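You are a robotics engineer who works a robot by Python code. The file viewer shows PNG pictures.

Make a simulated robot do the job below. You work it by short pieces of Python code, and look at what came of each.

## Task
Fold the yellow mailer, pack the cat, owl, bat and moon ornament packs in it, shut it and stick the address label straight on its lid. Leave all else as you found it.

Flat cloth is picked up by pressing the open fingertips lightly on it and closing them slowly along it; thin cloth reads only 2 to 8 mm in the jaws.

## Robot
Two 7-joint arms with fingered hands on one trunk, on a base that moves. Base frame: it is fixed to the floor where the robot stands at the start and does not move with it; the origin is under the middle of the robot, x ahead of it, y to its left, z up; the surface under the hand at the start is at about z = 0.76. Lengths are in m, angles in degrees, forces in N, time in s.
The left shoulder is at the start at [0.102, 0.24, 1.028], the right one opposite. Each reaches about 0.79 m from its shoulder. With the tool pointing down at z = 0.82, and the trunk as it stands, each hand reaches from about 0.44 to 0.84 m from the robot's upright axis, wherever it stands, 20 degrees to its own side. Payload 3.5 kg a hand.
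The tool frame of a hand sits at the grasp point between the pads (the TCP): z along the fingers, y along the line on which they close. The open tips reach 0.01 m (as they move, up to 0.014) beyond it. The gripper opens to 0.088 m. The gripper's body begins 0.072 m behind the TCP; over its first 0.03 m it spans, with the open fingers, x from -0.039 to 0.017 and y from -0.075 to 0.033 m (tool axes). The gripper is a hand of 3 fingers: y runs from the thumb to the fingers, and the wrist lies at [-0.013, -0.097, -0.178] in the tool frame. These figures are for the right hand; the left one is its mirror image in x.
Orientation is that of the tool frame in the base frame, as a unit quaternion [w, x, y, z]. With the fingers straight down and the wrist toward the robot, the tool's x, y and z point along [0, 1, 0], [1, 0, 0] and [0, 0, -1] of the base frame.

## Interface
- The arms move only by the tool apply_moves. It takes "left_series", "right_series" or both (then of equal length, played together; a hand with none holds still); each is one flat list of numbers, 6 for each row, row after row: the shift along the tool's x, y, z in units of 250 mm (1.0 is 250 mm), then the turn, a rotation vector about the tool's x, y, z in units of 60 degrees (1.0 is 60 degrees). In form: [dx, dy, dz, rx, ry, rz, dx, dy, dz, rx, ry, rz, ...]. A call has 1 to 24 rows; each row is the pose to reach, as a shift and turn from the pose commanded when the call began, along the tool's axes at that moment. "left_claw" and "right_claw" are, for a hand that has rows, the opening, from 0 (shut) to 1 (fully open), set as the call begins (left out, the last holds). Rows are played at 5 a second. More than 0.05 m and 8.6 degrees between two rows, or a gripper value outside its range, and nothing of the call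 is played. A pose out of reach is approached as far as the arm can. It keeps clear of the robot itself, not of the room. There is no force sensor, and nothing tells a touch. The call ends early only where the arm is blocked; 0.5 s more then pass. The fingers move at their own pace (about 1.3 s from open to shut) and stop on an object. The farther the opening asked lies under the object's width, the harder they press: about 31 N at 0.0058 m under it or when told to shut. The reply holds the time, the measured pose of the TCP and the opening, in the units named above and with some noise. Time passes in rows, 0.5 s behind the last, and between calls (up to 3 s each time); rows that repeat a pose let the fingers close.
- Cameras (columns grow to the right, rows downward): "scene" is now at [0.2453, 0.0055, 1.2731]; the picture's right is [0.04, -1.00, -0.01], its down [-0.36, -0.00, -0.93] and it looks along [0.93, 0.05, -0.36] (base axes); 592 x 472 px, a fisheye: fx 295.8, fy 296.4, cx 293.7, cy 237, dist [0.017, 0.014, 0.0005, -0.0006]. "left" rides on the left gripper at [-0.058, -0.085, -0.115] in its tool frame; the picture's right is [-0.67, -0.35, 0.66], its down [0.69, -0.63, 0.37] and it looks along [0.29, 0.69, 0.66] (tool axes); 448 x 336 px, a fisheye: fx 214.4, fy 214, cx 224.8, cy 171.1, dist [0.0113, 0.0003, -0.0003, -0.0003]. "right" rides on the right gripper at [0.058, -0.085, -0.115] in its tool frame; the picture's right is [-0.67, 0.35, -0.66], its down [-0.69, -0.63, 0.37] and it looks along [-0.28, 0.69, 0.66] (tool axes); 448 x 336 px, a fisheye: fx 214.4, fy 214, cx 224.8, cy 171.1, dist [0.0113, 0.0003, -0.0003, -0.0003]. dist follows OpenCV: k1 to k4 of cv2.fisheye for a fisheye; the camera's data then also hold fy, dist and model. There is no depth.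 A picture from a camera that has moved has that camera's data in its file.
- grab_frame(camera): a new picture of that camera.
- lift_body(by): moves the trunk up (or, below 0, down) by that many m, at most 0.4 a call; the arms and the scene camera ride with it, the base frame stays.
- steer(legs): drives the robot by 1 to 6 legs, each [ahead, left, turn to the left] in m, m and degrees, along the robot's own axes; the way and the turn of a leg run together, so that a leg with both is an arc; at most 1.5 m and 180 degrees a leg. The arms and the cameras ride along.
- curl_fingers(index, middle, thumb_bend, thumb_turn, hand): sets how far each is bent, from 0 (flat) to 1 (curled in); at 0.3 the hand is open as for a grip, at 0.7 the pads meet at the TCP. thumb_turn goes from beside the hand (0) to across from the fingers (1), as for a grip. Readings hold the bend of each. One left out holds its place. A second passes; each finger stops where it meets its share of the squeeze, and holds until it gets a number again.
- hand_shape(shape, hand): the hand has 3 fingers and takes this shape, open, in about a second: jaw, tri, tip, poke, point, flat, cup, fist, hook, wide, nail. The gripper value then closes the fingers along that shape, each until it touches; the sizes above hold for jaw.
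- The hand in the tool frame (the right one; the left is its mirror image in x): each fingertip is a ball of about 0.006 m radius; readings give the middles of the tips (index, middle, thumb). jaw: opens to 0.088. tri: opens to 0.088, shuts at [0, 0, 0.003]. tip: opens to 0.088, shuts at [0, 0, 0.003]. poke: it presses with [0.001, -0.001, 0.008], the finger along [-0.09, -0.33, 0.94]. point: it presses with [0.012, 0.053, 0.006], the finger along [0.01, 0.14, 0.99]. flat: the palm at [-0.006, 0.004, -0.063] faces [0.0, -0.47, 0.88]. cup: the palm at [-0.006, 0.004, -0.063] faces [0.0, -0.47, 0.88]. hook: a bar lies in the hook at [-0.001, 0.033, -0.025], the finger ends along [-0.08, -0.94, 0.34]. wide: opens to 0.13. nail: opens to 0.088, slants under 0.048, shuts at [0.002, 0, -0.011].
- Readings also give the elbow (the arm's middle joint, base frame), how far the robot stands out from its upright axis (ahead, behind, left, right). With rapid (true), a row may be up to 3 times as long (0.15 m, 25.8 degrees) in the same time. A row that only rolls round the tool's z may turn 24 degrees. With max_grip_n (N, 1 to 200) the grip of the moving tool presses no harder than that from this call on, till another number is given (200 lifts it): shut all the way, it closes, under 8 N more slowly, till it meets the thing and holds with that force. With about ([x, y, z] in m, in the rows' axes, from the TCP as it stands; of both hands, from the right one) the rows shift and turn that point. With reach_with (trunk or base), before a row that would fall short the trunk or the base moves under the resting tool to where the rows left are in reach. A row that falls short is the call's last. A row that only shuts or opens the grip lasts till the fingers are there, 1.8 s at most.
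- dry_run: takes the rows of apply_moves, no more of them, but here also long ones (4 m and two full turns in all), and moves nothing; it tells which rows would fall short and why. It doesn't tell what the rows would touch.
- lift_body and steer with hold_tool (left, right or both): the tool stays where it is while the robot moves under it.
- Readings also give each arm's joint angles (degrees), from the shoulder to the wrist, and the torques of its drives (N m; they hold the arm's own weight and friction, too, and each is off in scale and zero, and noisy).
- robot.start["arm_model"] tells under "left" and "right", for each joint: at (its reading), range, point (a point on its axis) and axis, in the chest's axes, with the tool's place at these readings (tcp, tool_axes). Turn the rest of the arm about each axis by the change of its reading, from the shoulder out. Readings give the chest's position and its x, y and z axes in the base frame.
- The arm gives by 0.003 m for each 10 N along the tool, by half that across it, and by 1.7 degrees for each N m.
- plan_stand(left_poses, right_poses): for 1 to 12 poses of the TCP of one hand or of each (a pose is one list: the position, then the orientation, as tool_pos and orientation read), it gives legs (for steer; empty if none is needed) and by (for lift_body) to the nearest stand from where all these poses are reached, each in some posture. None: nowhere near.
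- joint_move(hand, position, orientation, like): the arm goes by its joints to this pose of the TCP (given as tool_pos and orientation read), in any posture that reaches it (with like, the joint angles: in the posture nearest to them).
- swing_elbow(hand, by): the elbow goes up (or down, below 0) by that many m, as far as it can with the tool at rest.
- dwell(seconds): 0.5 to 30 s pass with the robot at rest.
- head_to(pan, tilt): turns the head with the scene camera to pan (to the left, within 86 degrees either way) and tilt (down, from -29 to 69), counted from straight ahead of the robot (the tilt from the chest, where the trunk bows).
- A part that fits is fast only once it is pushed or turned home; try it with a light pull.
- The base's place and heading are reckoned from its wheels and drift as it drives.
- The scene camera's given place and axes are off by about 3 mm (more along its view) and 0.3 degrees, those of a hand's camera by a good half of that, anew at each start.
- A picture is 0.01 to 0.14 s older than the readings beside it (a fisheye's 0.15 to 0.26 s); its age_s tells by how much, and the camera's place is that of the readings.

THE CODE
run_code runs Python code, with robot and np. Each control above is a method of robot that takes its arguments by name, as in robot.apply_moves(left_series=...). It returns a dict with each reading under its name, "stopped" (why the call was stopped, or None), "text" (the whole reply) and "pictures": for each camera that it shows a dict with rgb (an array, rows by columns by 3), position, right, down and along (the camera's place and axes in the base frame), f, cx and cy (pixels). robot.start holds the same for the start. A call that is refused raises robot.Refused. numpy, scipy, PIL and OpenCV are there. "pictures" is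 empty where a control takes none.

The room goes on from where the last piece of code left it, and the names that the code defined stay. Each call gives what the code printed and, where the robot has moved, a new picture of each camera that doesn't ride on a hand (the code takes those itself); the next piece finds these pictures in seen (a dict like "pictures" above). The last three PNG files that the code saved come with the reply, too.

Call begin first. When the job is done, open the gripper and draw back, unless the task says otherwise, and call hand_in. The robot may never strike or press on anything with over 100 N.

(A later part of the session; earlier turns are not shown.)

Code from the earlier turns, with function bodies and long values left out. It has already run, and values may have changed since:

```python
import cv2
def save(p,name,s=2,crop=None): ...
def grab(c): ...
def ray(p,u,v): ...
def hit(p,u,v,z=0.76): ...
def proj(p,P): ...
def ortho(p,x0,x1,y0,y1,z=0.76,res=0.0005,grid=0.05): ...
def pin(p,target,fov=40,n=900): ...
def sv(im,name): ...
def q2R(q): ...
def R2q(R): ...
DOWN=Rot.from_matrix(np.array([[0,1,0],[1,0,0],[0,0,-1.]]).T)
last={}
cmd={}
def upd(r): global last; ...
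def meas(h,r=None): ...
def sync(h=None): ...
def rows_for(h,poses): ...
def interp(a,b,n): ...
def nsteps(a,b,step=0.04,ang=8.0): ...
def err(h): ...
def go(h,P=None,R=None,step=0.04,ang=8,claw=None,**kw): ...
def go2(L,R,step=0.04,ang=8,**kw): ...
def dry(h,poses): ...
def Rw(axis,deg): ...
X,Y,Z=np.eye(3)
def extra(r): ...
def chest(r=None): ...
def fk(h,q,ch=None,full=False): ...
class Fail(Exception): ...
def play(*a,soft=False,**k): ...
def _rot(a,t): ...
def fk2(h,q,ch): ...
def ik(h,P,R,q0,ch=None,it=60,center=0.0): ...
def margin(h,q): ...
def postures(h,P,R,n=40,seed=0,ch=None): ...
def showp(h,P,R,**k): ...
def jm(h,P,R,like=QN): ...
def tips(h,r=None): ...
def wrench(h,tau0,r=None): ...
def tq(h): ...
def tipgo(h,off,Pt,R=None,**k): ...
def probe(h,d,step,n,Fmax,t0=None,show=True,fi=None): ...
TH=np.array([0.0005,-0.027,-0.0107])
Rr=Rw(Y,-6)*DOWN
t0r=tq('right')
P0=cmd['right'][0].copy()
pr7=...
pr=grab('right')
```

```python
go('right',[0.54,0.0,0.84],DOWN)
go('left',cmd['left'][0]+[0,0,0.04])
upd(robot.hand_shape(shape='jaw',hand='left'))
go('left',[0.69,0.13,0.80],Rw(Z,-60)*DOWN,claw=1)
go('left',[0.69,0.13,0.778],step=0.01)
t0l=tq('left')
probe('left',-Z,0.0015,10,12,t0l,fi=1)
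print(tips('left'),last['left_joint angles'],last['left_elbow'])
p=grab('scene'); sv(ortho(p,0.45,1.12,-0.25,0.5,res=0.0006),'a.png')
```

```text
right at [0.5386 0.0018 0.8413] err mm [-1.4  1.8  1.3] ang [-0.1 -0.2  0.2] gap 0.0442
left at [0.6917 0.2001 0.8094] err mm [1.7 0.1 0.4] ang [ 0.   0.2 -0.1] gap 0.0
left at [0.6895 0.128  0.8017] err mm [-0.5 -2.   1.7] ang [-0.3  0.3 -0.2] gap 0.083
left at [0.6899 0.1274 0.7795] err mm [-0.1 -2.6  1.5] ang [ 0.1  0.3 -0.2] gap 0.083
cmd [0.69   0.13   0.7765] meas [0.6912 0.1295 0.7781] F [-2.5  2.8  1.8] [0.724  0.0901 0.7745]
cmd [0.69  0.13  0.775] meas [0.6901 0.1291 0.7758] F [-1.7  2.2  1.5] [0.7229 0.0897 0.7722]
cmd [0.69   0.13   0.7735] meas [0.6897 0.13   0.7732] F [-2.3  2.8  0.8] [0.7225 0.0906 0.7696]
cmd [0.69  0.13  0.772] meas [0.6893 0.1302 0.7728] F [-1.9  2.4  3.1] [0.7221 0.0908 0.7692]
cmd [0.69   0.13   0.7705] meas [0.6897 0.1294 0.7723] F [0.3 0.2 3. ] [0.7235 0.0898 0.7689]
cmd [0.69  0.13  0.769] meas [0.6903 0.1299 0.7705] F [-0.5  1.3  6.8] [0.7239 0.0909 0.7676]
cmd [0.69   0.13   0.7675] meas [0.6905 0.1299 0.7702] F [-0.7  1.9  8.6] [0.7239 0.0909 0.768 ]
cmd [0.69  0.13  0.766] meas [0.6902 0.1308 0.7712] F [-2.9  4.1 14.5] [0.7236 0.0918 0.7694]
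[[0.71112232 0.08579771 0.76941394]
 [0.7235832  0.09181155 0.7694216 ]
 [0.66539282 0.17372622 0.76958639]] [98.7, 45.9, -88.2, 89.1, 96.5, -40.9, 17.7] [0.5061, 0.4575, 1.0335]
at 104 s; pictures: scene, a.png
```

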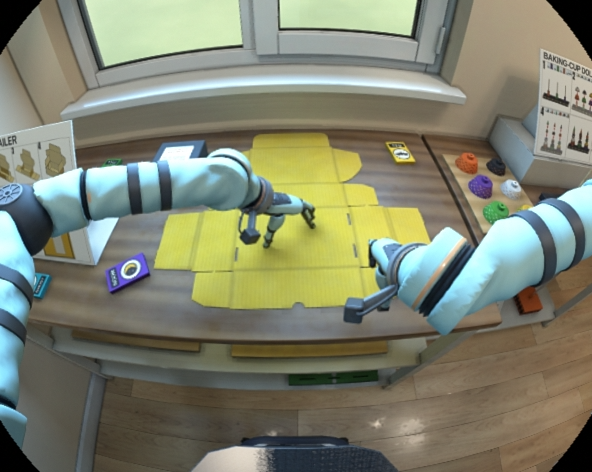

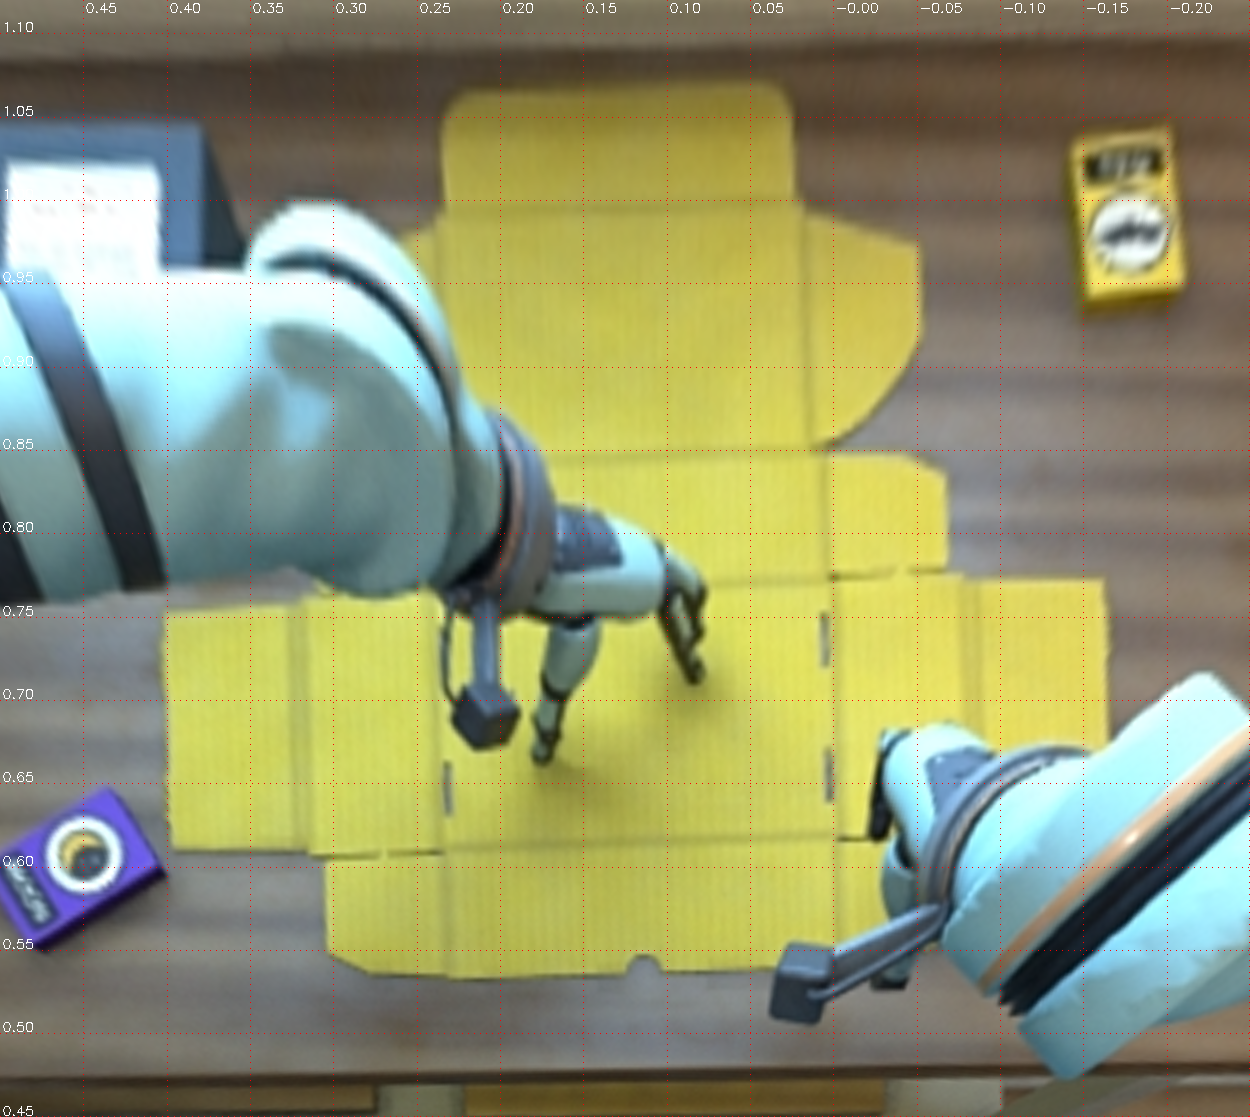

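```python
Rr=Rw(Y,-6)*DOWN
tipgo('right',TH,[0.522,0.075,0.79],Rr,claw=0.5)
tipgo('right',TH,[0.522,0.075,0.771],Rr,step=0.01)
t0r=tq('right')
probe('right',-Z,0.001,10,2.0,t0r,fi=2)
probe('right',X,0.002,10,8,t0r,fi=2)
pr=grab('right'); save(pr,'a.png',5,crop=(120,130,320,310))
pl=grab('left'); save(pl,'b.png',3)
```

```text
right at [0.5509 0.0737 0.7805] err mm [ 0.9 -0.8 -1.7] ang [-0.2  0.1 -0. ] gap 0.0442
right at [0.5506 0.0736 0.762 ] err mm [ 0.6 -0.9 -1.2] ang [-0.2  0.1 -0. ] gap 0.0442
cmd [0.55   0.0745 0.7622] meas [0.5506 0.0736 0.7622] F [-0.2  0.5 -0.6] [0.5207 0.0733 0.77  ]
cmd [0.55   0.0745 0.7612] meas [0.5505 0.0755 0.761 ] F [-0.9 -1.   1.7] [0.5206 0.0752 0.7688]
cmd [0.55   0.0745 0.7602] meas [0.5516 0.0748 0.7598] F [ 0.4  0.9 -1.5] [0.5217 0.0745 0.7676]
cmd [0.55   0.0745 0.7592] meas [0.5508 0.0742 0.7594] F [-0.4  0.4  0.2] [0.5209 0.0739 0.7672]
cmd [0.55   0.0745 0.7582] meas [0.5515 0.0754 0.7599] F [-0.2  0.2  0.2] [0.5216 0.0751 0.7677]
cmd [0.55   0.0745 0.7572] meas [0.5509 0.0753 0.7577] F [-1.5 -1.7  3.3] [0.5222 0.0751 0.7663]
cmd [0.552  0.0745 0.7572] meas [0.5536 0.0748 0.7591] F [-1.2 -0.9  2.5] [0.524  0.0747 0.7679]
cmd [0.554  0.0745 0.7572] meas [0.5532 0.0745 0.7579] F [-2.1 -2.5  3.7] [0.5228 0.0764 0.7659]
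cmd [0.556  0.0745 0.7572] meas [0.5564 0.0747 0.7577] F [-0.4  0.8  2. ] [0.5266 0.0753 0.7661]
cmd [0.558  0.0745 0.7572] meas [0.5583 0.074  0.7582] F [-0.9  0.9  1. ] [0.5285 0.0746 0.7666]
cmd [0.56   0.0745 0.7572] meas [0.5603 0.0735 0.7584] F [-1.   0.5  1.8] [0.5313 0.0728 0.7666]
cmd [0.562  0.0745 0.7572] meas [0.5641 0.0738 0.7587] F [-1.   0.3  2.6] [0.5342 0.0738 0.7669]
cmd [0.564  0.0745 0.7572] meas [0.5646 0.0742 0.7586] F [-2.6  0.2  0.4] [0.5347 0.0741 0.7668]
cmd [0.566  0.0745 0.7572] meas [0.5655 0.0715 0.7583] F [-5.6 -1.3  1.3] [0.5345 0.0715 0.7663]
cmd [0.568  0.0745 0.7572] meas [0.5667 0.0739 0.7593] F [-7.  -1.8  3.5] [0.5372 0.0746 0.7678]
cmd [0.57   0.0745 0.7572] meas [0.5687 0.0747 0.7601] F [-8.2  0.2  3.3] [0.5388 0.0755 0.7678]
at 117 s; pictures: scene, a.png, b.png
```

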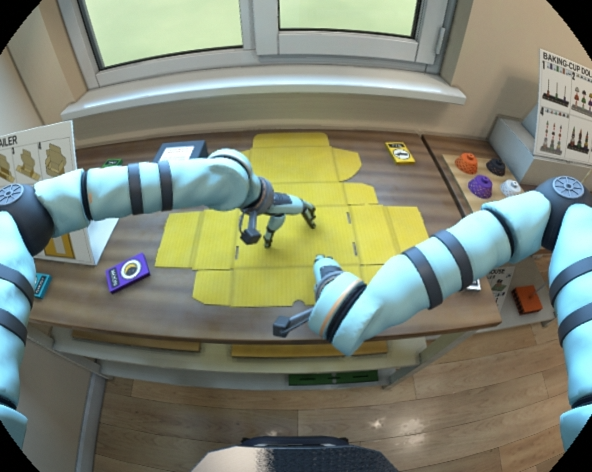

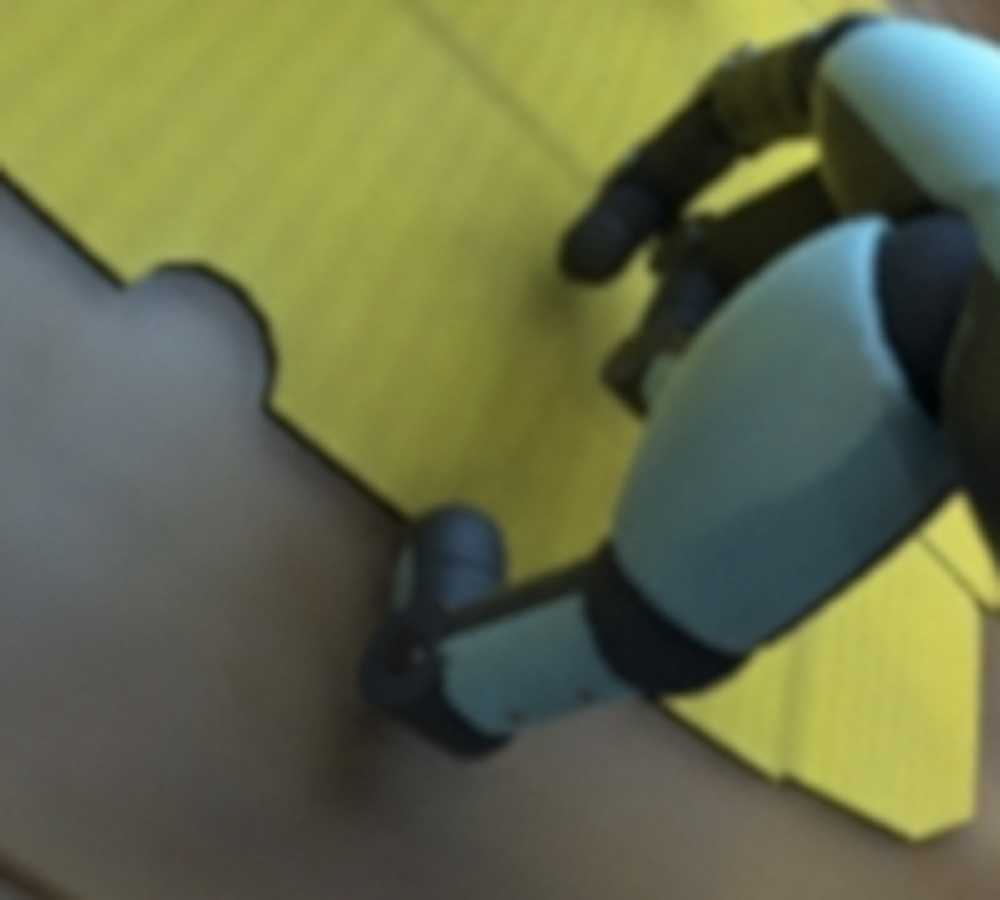

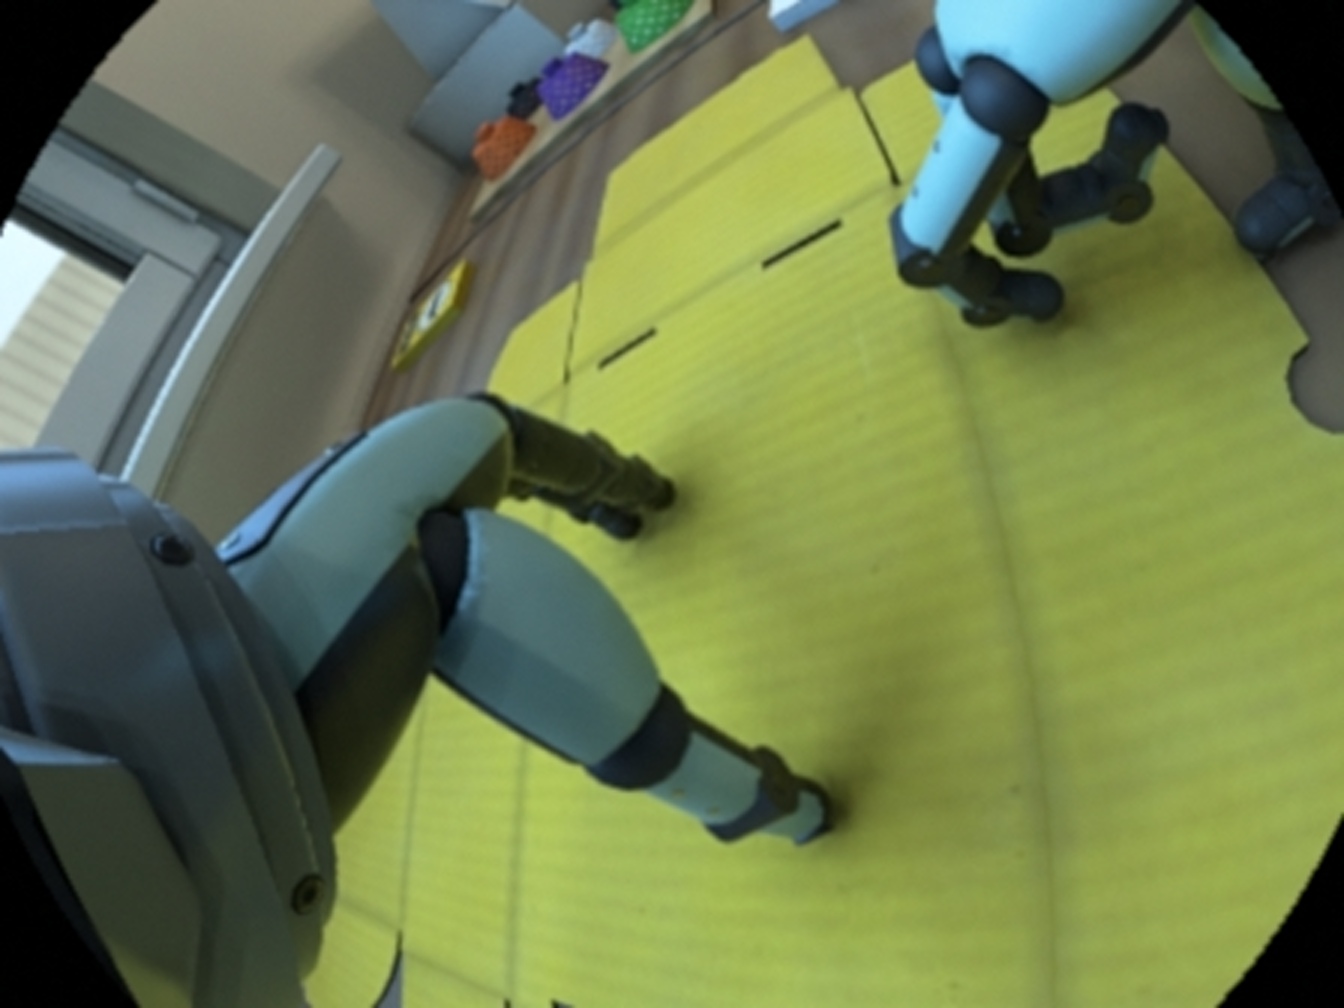

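```python
P0=cmd['right'][0].copy()
ims=[]
for a in (2,4,6,9,13):
    r_=0.078; d=np.array([r_*(1-np.cos(np.radians(a)))+0.0003,0,r_*np.sin(np.radians(a))])
    go('right',P0+d,step=0.002,verbose=False); print(a,wrench('right',t0r).round(1),tips('right').round(4)[[0,2]])
    pl=grab('left'); ims.append(cv2.resize(pl['rgb'][10:150,320:448],None,fx=3,fy=3,interpolation=cv2.INTER_CUBIC))
pr=grab('right'); sv(np.hstack(ims),'a.png'); save(pr,'b.png',3)
```

```text
2 [-4.9  2.  -3.1] [[0.5959 0.0736 0.7729]
 [0.5395 0.0728 0.7672]]
4 [-6.8 -0.1 -1.3] [[0.5958 0.0761 0.7769]
 [0.5394 0.0751 0.7712]]
6 [-7.4 -0.5 -1.5] [[0.5953 0.0749 0.7793]
 [0.5396 0.0736 0.7748]]
9 [-4.5 -1.9 -1.6] [[0.5972 0.0748 0.7823]
 [0.5415 0.0735 0.7778]]
13 [-2.2 -2.2  1.5] [[0.599  0.0759 0.789 ]
 [0.5435 0.075  0.7833]]
at 124 s; pictures: scene, a.png, b.png
```

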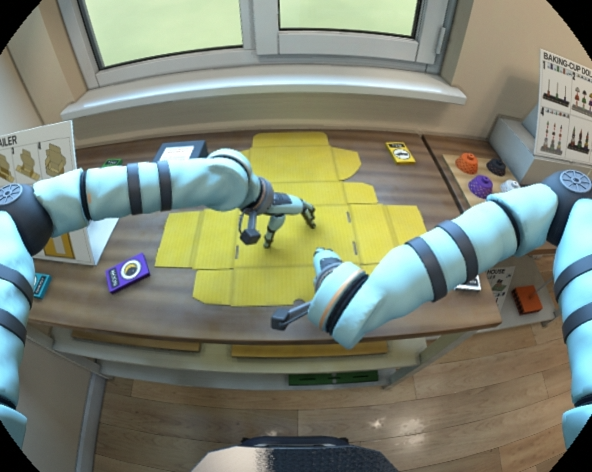

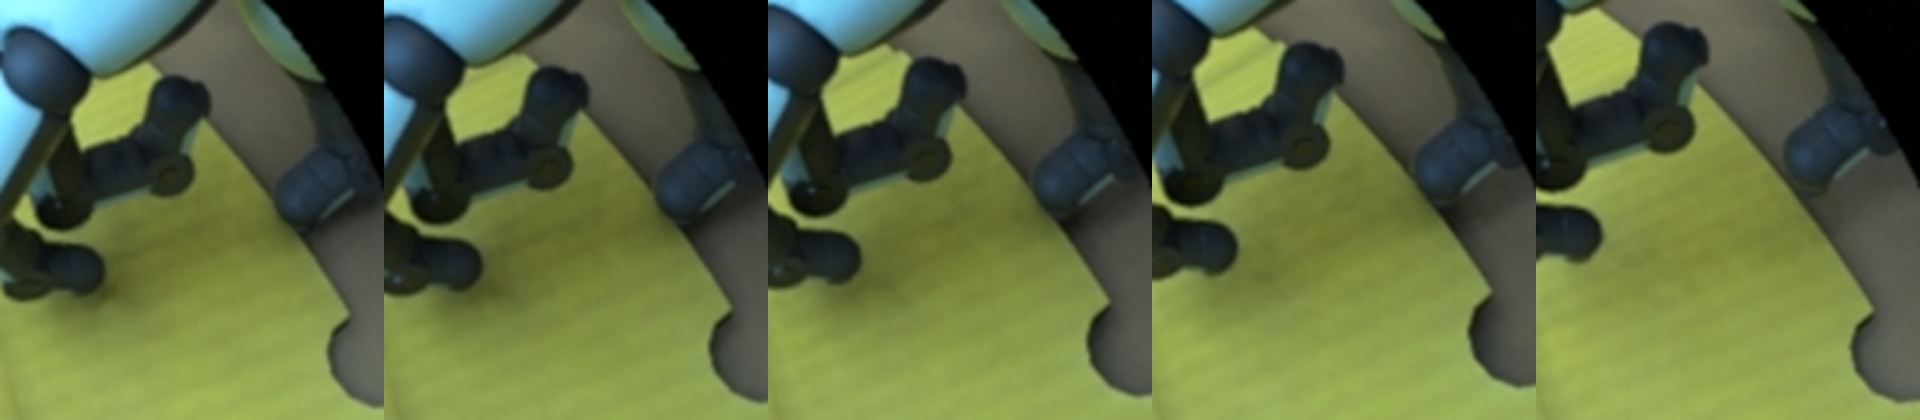

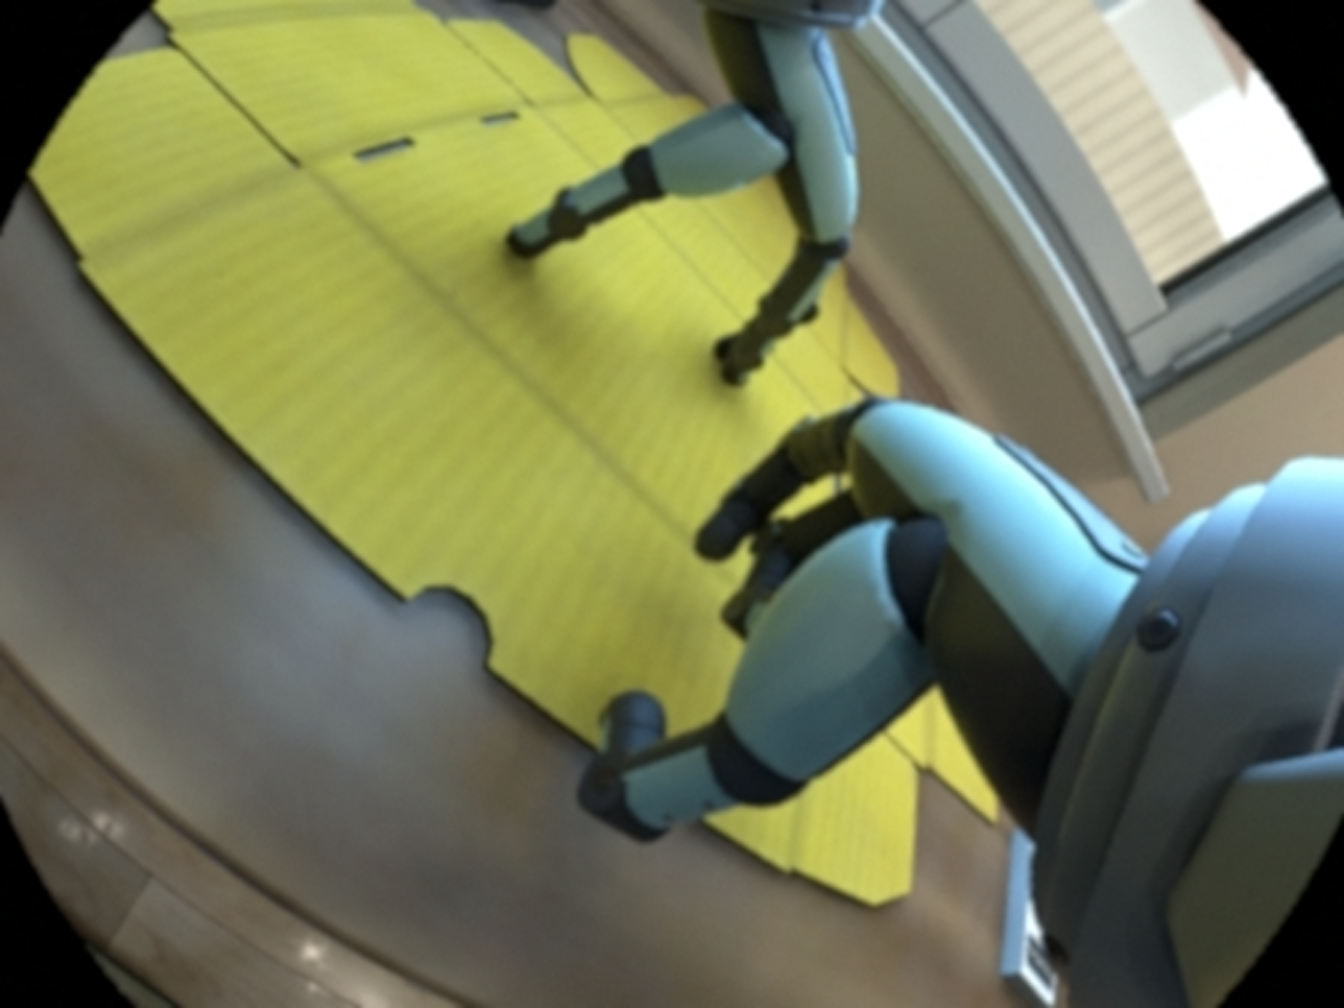

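```python
go('right',[0.57,0.0,0.85],DOWN)
go('left',cmd['left'][0]+[0,0,0.05])
go('left',[0.70,0.17,0.88],Rw(Z,-70)*Rw(Y,-15)*DOWN)
go('right',[0.66,-0.02,0.82],DOWN)
ims=[]
def side(pl,h='right',n=600,span=0.24):
    P,Rm=meas(h); g=np.linspace(-span/2,span/2,n); U,V=np.meshgrid(g,g)
    Pts=P+Rm.apply(np.stack([0*U,-U,V-0.07],-1).reshape(-1,3)).reshape(n,n,3)
    uv=proj(pl,Pts).astype(np.float32); im=cv2.remap(pl['rgb'],uv[...,0],uv[...,1],cv2.INTER_CUBIC)
    for k in np.arange(-0.12,0.121,0.02):
        j=int((k+span/2)/span*(n-1)); im[::5,min(j,n-1)]=(255,0,0); cv2.putText(im,'%d'%round(-k*1000),(j,12),0,0.35,(255,255,255),1)
    for k in np.arange(-0.18,0.05,0.02):
        i=int((k+0.07+span/2)/span*(n-1)); im[i,::5]=(255,0,0); cv2.putText(im,'%d'%round(k*1000),(2,i),0,0.35,(255,255,255),1)
    return im
for s in ('point','flat','poke','jaw'):
    upd(robot.hand_shape(shape=s,hand='right')); upd(robot.dwell(seconds=0.5)); print(s,last['right_fingertips'],last['right_bend'])
    pl=grab('left'); ims.append(side(pl))
sv(np.vstack([np.hstack(ims[:2]),np.hstack(ims[2:])]),'a.png'); save(pl,'b.png',2)
```

```text
right at [ 0.5726 -0.0031  0.852 ] err mm [ 2.6 -3.1  2. ] ang [ 0.2 -0.2  0.2] gap 0.0429
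left at [0.6902 0.1308 0.8145] err mm [ 0.2  0.8 -1.5] ang [ 0.1  0.1 -0.2] gap 0.0817
left at [0.7011 0.1709 0.882 ] err mm [1.1 0.9 2. ] ang [-0.2 -0.1 -0.1] gap 0.0874
right at [ 0.6611 -0.0226  0.8227] err mm [ 1.1 -2.6  2.7] ang [ 0.1 -0.1  0. ] gap 0.0429
point [[0.012, 0.0535, -0.0003], [-0.0083, -0.0062, -0.0475], [0.0153, 0.026, -0.0232]] [0.29, 1.0, 0.99, 0.87]
flat [[0.0101, 0.0807, -0.0206], [-0.009, 0.09, -0.0175], [0.0338, 0.0466, -0.0405]] [0.0, 0.0, 0.7, 0.0]
poke [[0.0026, 0.0015, 0.0028], [-0.0076, -0.0027, -0.0388], [0.0061, -0.0019, -0.034]] [0.71, 0.93, 1.0, 1.0]
jaw [[0.0047, 0.0491, 0.0018], [-0.01, 0.0491, 0.0031], [0.0, -0.0496, 0.001]] [0.3, 0.3, 0.33, 0.97]
at 135 s; pictures: scene, a.png, b.png
```

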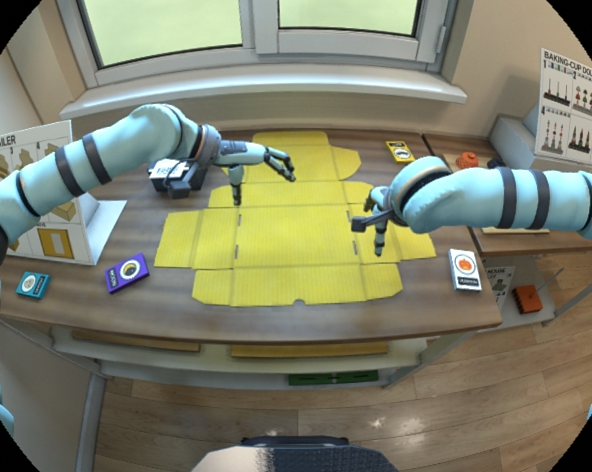

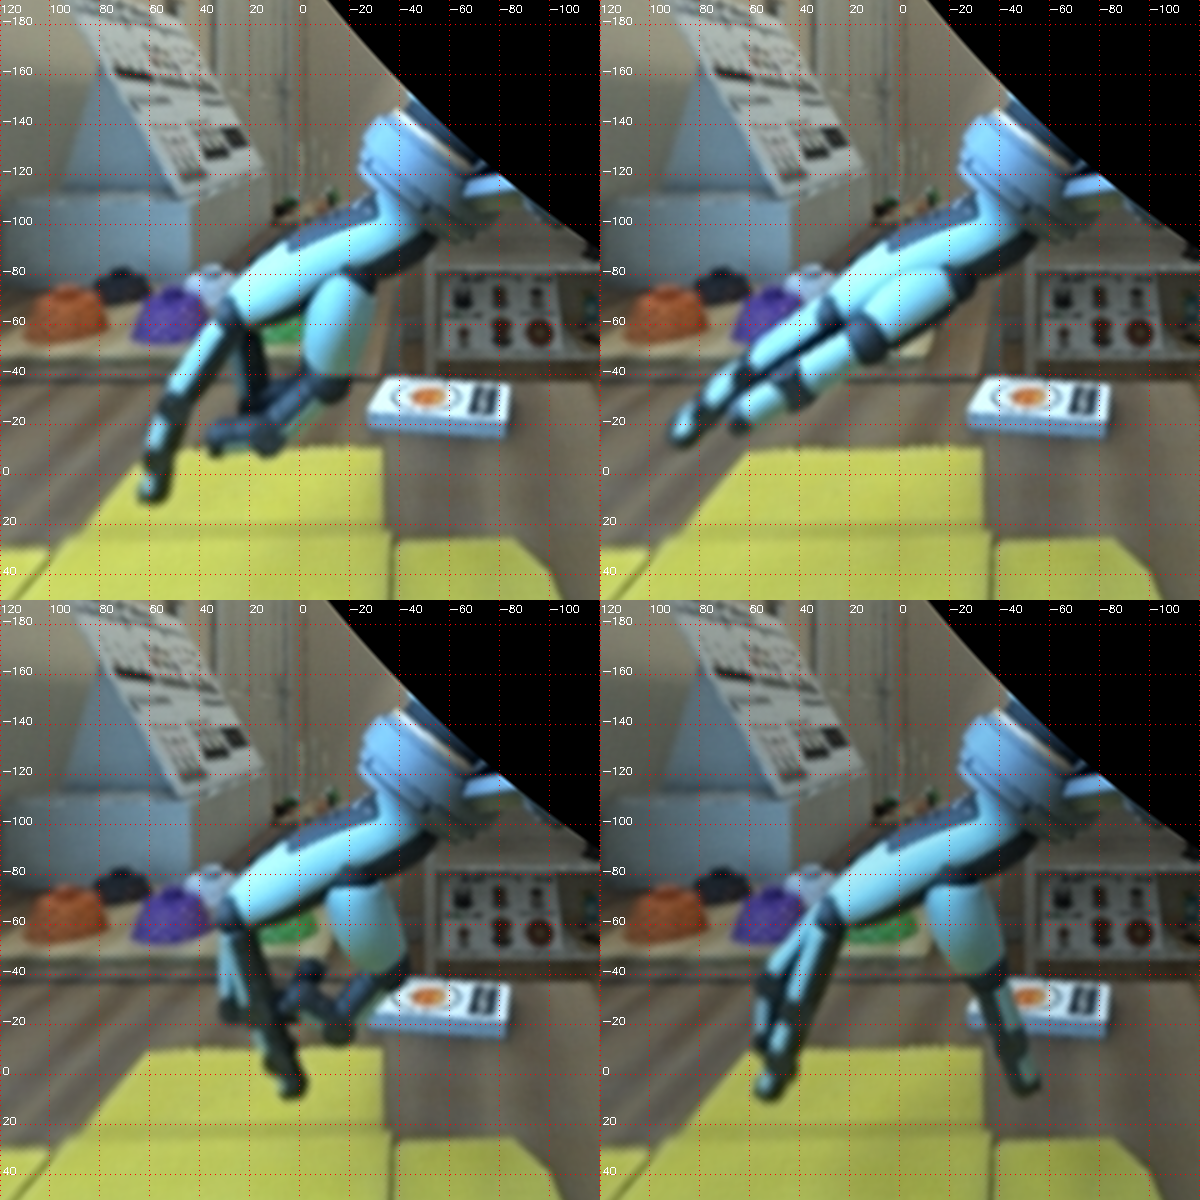

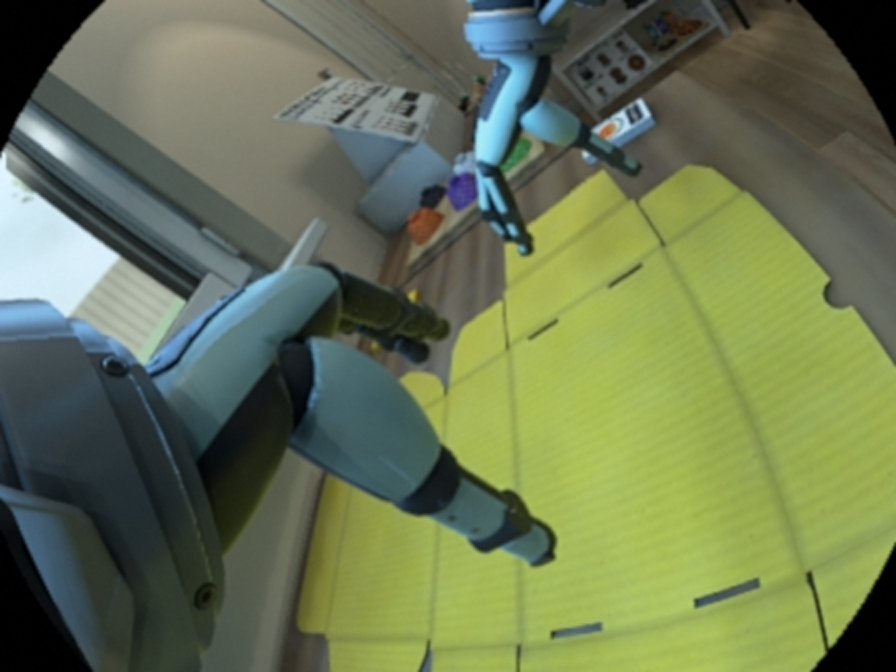

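```python
ZT=0.7595; ZB=0.7612
A_,B_,H_=0.1195,0.0772,0.0775
LID=0.150
def mk():
    Pn={}
    Pn['base']=(None,None,None,[(-B_,-A_),(-B_,A_),(B_,A_),(B_,-A_)])
    e=0.1178
    Pn['front']=('base',(-B_,0),(0,1),[(-B_,-e),(-B_,e),(-B_-H_,e),(-B_-H_,-e)])
    Pn['back']=('base',(B_,0),(0,-1),[(B_,-e),(B_,e),(B_+H_,e),(B_+H_,-e)])
    l=0.1095; u0=B_+H_
    Pn['lid']=('back',(u0,0),(0,-1),[(u0,-l),(u0,l),(u0+LID,l),(u0+LID,-l)])
    u1=u0+LID
    Pn['tuck']=('lid',(u1,0),(0,-1),[(u1,-0.107),(u1,0.107),(u1+0.06,0.105),(u1+0.073,0.09),(u1+0.073,-0.09),(u1+0.06,-0.105)])
    for s,n in((1,'L'),(-1,'R')):
        Pn['fe'+n]=('front',(0,s*e),(s,0),[(-B_-0.002,s*e),(-B_-0.002,s*0.190),(-B_-0.06,s*0.190),(-B_-0.072,s*0.167),(-B_-0.075,s*e)])
        Pn['be'+n]=('back',(0,s*e),(s,0),[(B_+0.002,s*e),(B_+0.002,s*0.190),(B_+0.06,s*0.190),(B_+0.072,s*0.167),(B_+0.075,s*e)])
        o=A_+0.079; st=o+0.0085; inn=st+0.0755
        Pn['out'+n]=('base',(0,s*A_),(s,0),[(-0.078,s*A_),(0.078,s*A_),(0.078,s*o),(-0.078,s*o)])
        Pn['st'+n]=('out'+n,(0,s*o),(s,0),[(-0.074,s*o),(0.074,s*o),(0.074,s*st),(-0.074,s*st)])
        Pn['in'+n]=('st'+n,(0,s*st),(s,0),[(-0.074,s*st),(0.074,s*st),(0.071,s*inn),(-0.071,s*inn)])
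        Pn['df'+n]=('lid',(0,s*l),(s,0),[(u0+0.001,s*l),(u0+0.008,s*0.13),(u0+0.03,s*0.158),(u0+0.065,s*0.179),(u0+0.12,s*0.179),(u0+0.143,s*l)])
    return Pn
PN=mk()
box=dict(x=0.692,y=0.117,yaw=2.5)
ang={k:0.0 for k in PN}
def TF(name,box=None,ang_=None):
    box=box or globals()['box']; ang_=ang_ or ang
    par,pt,ax,_=PN[name]
    if par is None:
        Rm=(Rw(Z,box['yaw'])*Rw(Y,box.get('pitch',0))*Rw(X,box.get('roll',0))).as_matrix(); return Rm,np.array([box['x'],box['y'],box.get('z',ZB)])
    Rp,tp=TF(par,box,ang_); Ri=_rot(np.array([ax[0],ax[1],0.]),np.radians(ang_.get(name,0))); pt=np.array([pt[0],pt[1],0.])
    return Rp@Ri,tp+Rp@(pt-Ri@pt)
def W(name,u,v,w=0,box=None,ang_=None):
    Rm,t=TF(name,box,ang_); return Rm@np.array([u,v,w])+t
def poly(name,box=None,ang_=None): 
    Rm,t=TF(name,box,ang_); return np.array([Rm@np.array([u,v,0])+t for u,v in PN[name][3]])
def overlay(p,s=3,crop=None,box=None,ang_=None,names=None,col=(255,0,0)):
    im=p['rgb']; c=crop or (0,0,im.shape[1],im.shape[0])
    im=cv2.resize(im[c[1]:c[3],c[0]:c[2]],None,fx=s,fy=s,interpolation=cv2.INTER_CUBIC).copy()
    for n in names or PN:
        V=poly(n,box,ang_)
        for i in range(len(V)):
            a,b=V[i],V[(i+1)%len(V)]; m=max(2,int(np.linalg.norm(b-a)/0.006))
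            uv=(proj(p,np.linspace(a,b,m))-c[:2]+0.5)*s-0.5
            for q in uv:
                if np.all(np.abs(q)<5000): cv2.circle(im,(int(round(q[0])),int(round(q[1]))),1,col,-1)
    return im
go2(([0.66,0.30,0.98],DOWN),([0.66,-0.07,0.98],DOWN))
p=grab('scene'); sv(ortho(p,0.45,1.12,-0.25,0.5,z=ZB,res=0.0006),'a.png')
sv(overlay(p,4,(130,115,470,345)),'b.png')
```

```text
left at [0.66   0.3008 0.9781] err mm [ 0.   0.8 -1.9] ang [-0.1  0.1  0.2] gap 0.0874
right at [ 0.661  -0.0694  0.9777] err mm [ 1.   0.6 -2.3] ang [ 0.1 -0.1  0. ] gap 0.0876
at 138 s; pictures: scene, a.png, b.png
```

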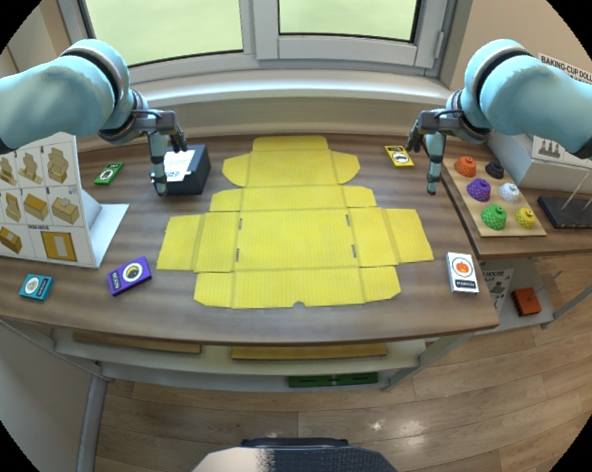

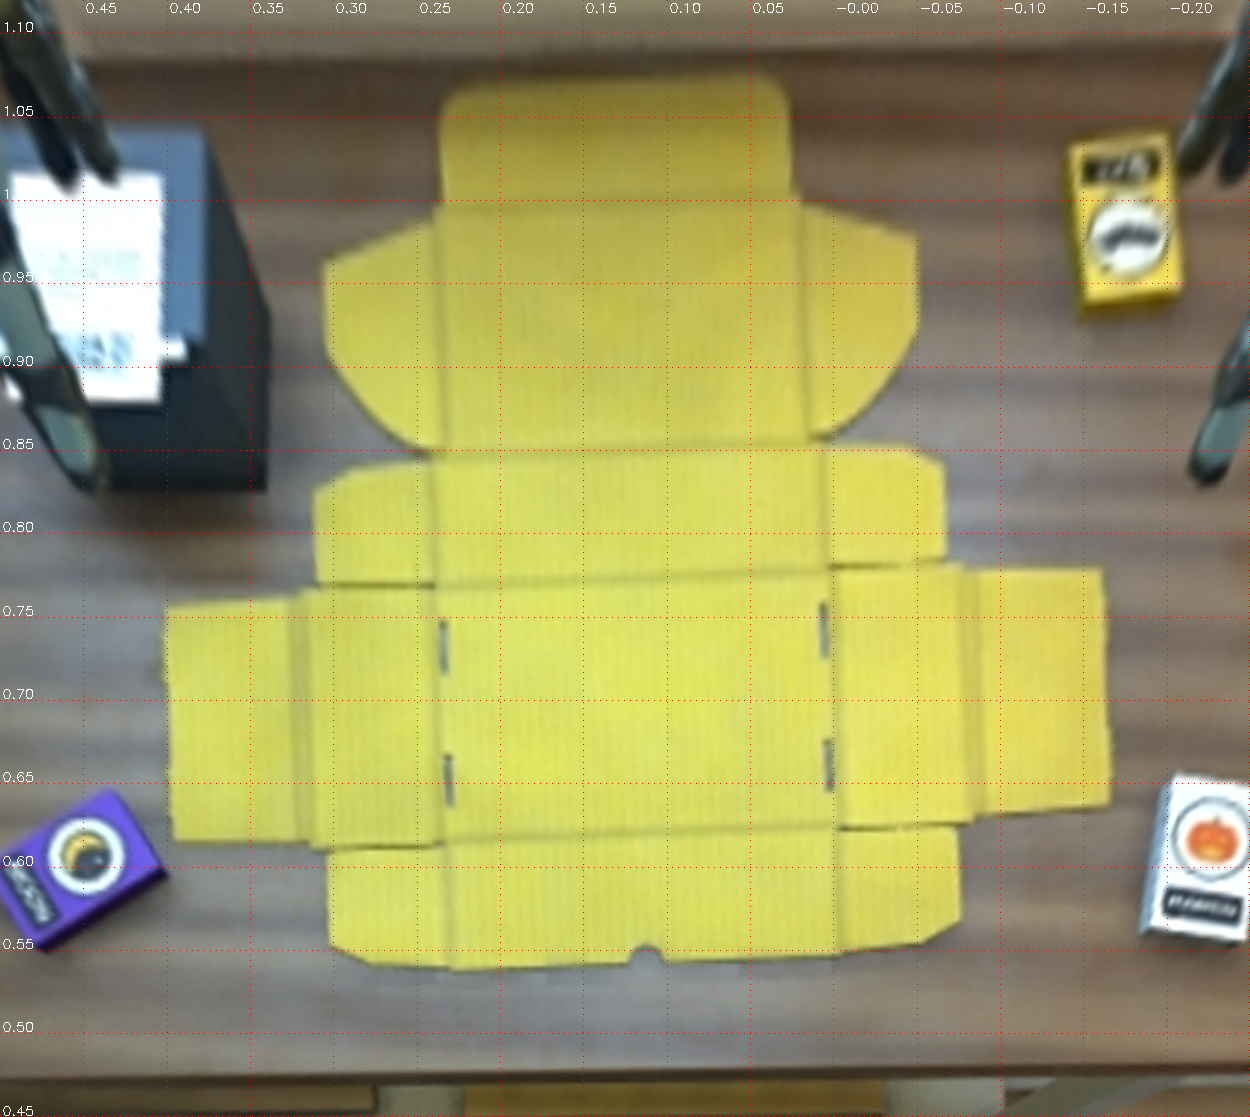

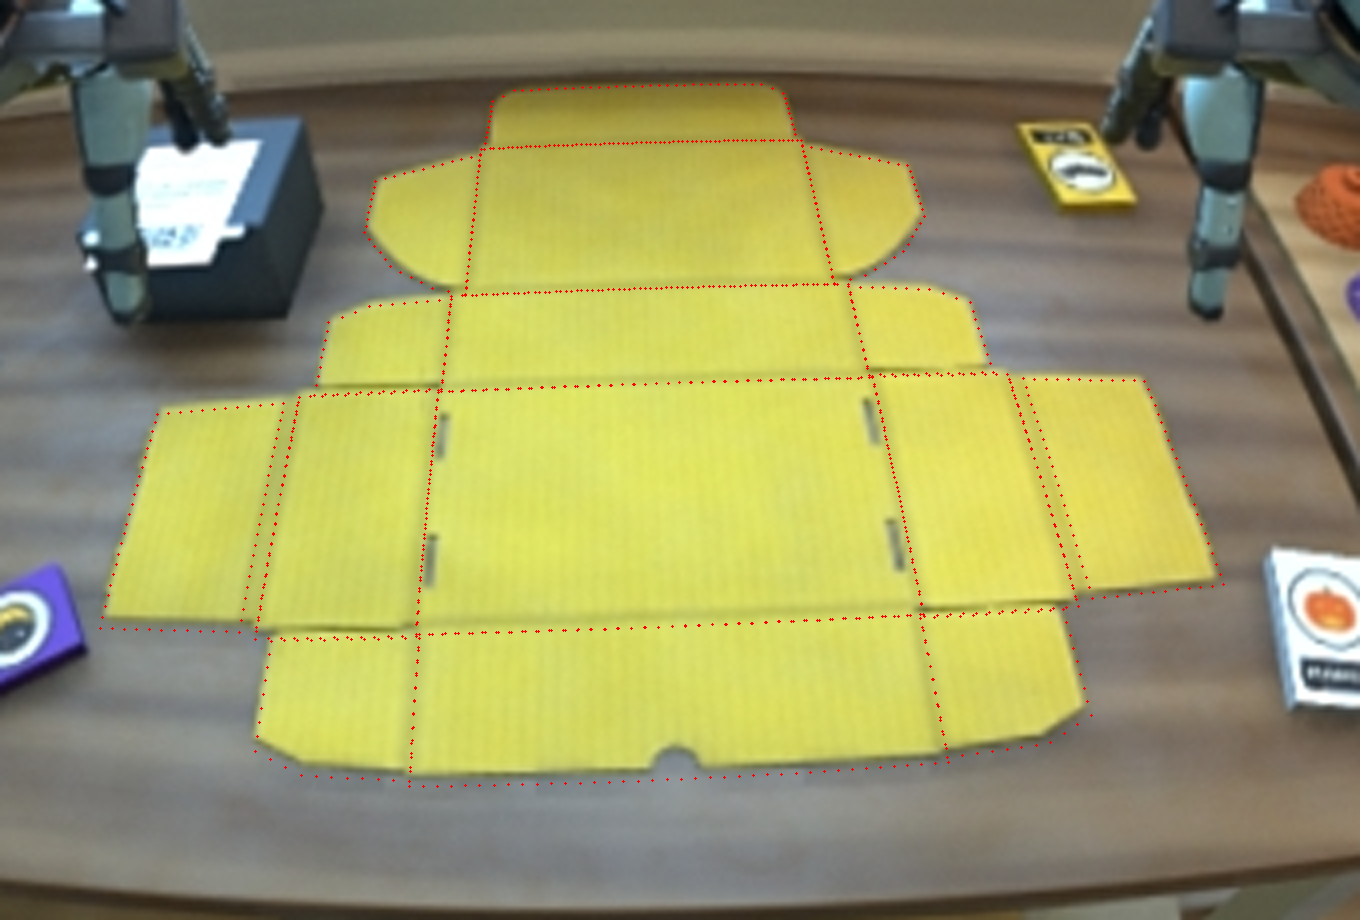

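```python
box.update(x=0.695,y=0.1175,yaw=2.5)
PT={'right':np.array([0.012,0.0535,0.0]),'left':np.array([-0.012,0.0535,0.0])}
for h in('left','right'): upd(robot.hand_shape(shape='point',hand=h))
Rp=Rw(Y,-10)*DOWN
def tp(h,P,R,off=None): return (np.array(P,float)-R.apply(PT[h] if off is None else off),R)
a=W('back',0.115,0.095); b=W('back',0.115,-0.095)
go2(tp('left',a+[0,0,0.04],Rp),tp('right',b+[0,0,0.04],Rp))
go2(tp('left',a+[0,0,0.011],Rp),tp('right',b+[0,0,0.011],Rp),step=0.01)
t0l=tq('left');t0r=tq('right')
probe('left',-Z,0.0015,10,5,t0l,fi=0)
probe('right',-Z,0.0015,10,5,t0r,fi=0)
print(last['left_joint angles'],last['right_joint angles'])
```

```text
left at [0.7535 0.2337 0.7916] err mm [ 0.4  4.3 -0.3] ang [0.1 0.2 0.1] gap 0.0001
right at [0.7602 0.0152 0.7896] err mm [-1.1 -0.4 -2.3] ang [-0.1  0.  -0.2] gap 0.0809
left at [0.754  0.2285 0.7643] err mm [ 0.9 -0.9  1.4] ang [0.1 0.2 0.1] gap 0.0001
right at [0.7635 0.0162 0.7639] err mm [2.2 0.6 1. ] ang [-0.1  0.  -0.2] gap 0.0809
cmd [0.7531 0.2294 0.7614] meas [0.7533 0.2291 0.7624] F [ 0.5 -0.2 -0.4] [0.8058 0.2176 0.7716]
cmd [0.7531 0.2294 0.7599] meas [0.7544 0.2296 0.762 ] F [-1.2  1.1  1.4] [0.8069 0.2181 0.7712]
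cmd [0.7531 0.2294 0.7584] meas [0.7528 0.2298 0.759 ] F [-0.2  0.2  1.4] [0.8059 0.2193 0.768 ]
cmd [0.7531 0.2294 0.7569] meas [0.7535 0.2293 0.7582] F [-0.2  0.4  2.5] [0.8062 0.2174 0.7679]
cmd [0.7531 0.2294 0.7554] meas [0.7538 0.2297 0.7577] F [ 0.  -0.4  4.4] [0.8053 0.2181 0.7682]
cmd [0.7531 0.2294 0.7539] meas [0.7535 0.2291 0.7577] F [-0.7  0.1  5.7] [0.8064 0.2186 0.7673]
cmd [0.7613 0.0156 0.7614] meas [0.7612 0.0165 0.7625] F [ 1.7  0.8 -0.8] [0.8138 0.0287 0.7716]
cmd [0.7613 0.0156 0.7599] meas [0.7617 0.0162 0.7606] F [-0.7 -1.   1.2] [0.8143 0.0284 0.7697]
cmd [0.7613 0.0156 0.7584] meas [0.7618 0.0165 0.7596] F [-2.6 -1.8  2.7] [0.8144 0.0287 0.7687]
cmd [0.7613 0.0156 0.7569] meas [0.7613 0.0157 0.7572] F [1.3 0.4 0.8] [0.8139 0.0279 0.7663]
cmd [0.7613 0.0156 0.7554] meas [0.7611 0.0166 0.7567] F [-1.1 -0.4  4.8] [0.8137 0.0288 0.7661]
cmd [0.7613 0.0156 0.7539] meas [0.7606 0.0154 0.7573] F [-0.2  0.3  5.1] [0.8138 0.0278 0.7679]
[97.5, 48.1, -96.0, 94.1, 53.0, -66.9, 113.2] [91.4, 47.2, -86.8, 91.8, 52.7, -69.9, 107.2]
at 152 s; pictures: scene
```

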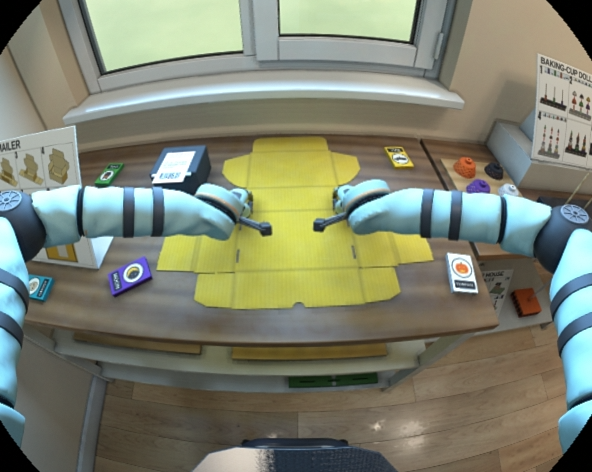

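```python
def slide_to(nb,ua,ub,step=0.006):
    La=W('base',*ua);Lb=W('base',*ub); Na=W('base',*ua,box=nb);Nb=W('base',*ub,box=nb)
    go2((cmd['left'][0]+Na-La,cmd['left'][1]),(cmd['right'][0]+Nb-Lb,cmd['right'][1]),step=step)
    box.update(nb)
slide_to(dict(x=0.692,y=0.106,yaw=0.5),(0.115,0.095),(0.115,-0.095),0.003)
slide_to(dict(x=0.66,y=0.106,yaw=0.3),(0.115,0.095),(0.115,-0.095))
print(wrench('left',t0l).round(1),wrench('right',t0r).round(1))
p=grab('scene');sv(overlay(p,3,(100,115,500,375)),'b.png')
```

```text
left at [0.754  0.2148 0.7557] err mm [0.5 0.8 1.8] ang [-0.2 -0.7  0.5] gap 0.0806
right at [0.7534 0.0015 0.7568] err mm [-1.7  1.5  2.9] ang [ 0.  -0.6  0. ] gap 0.0806
left at [0.7222 0.2125 0.7561] err mm [ 0.4 -1.1  2.2] ang [ 0.1 -0.5  0.1] gap 0.0002
right at [0.7244 0.0009 0.7575] err mm [1.6 1.3 3.6] ang [ 0.2 -0.4 -0.1] gap 0.0001
[1.9 0.2 6.9] [ 1.8 -0.6  6.6]
at 156 s; pictures: scene, b.png
```

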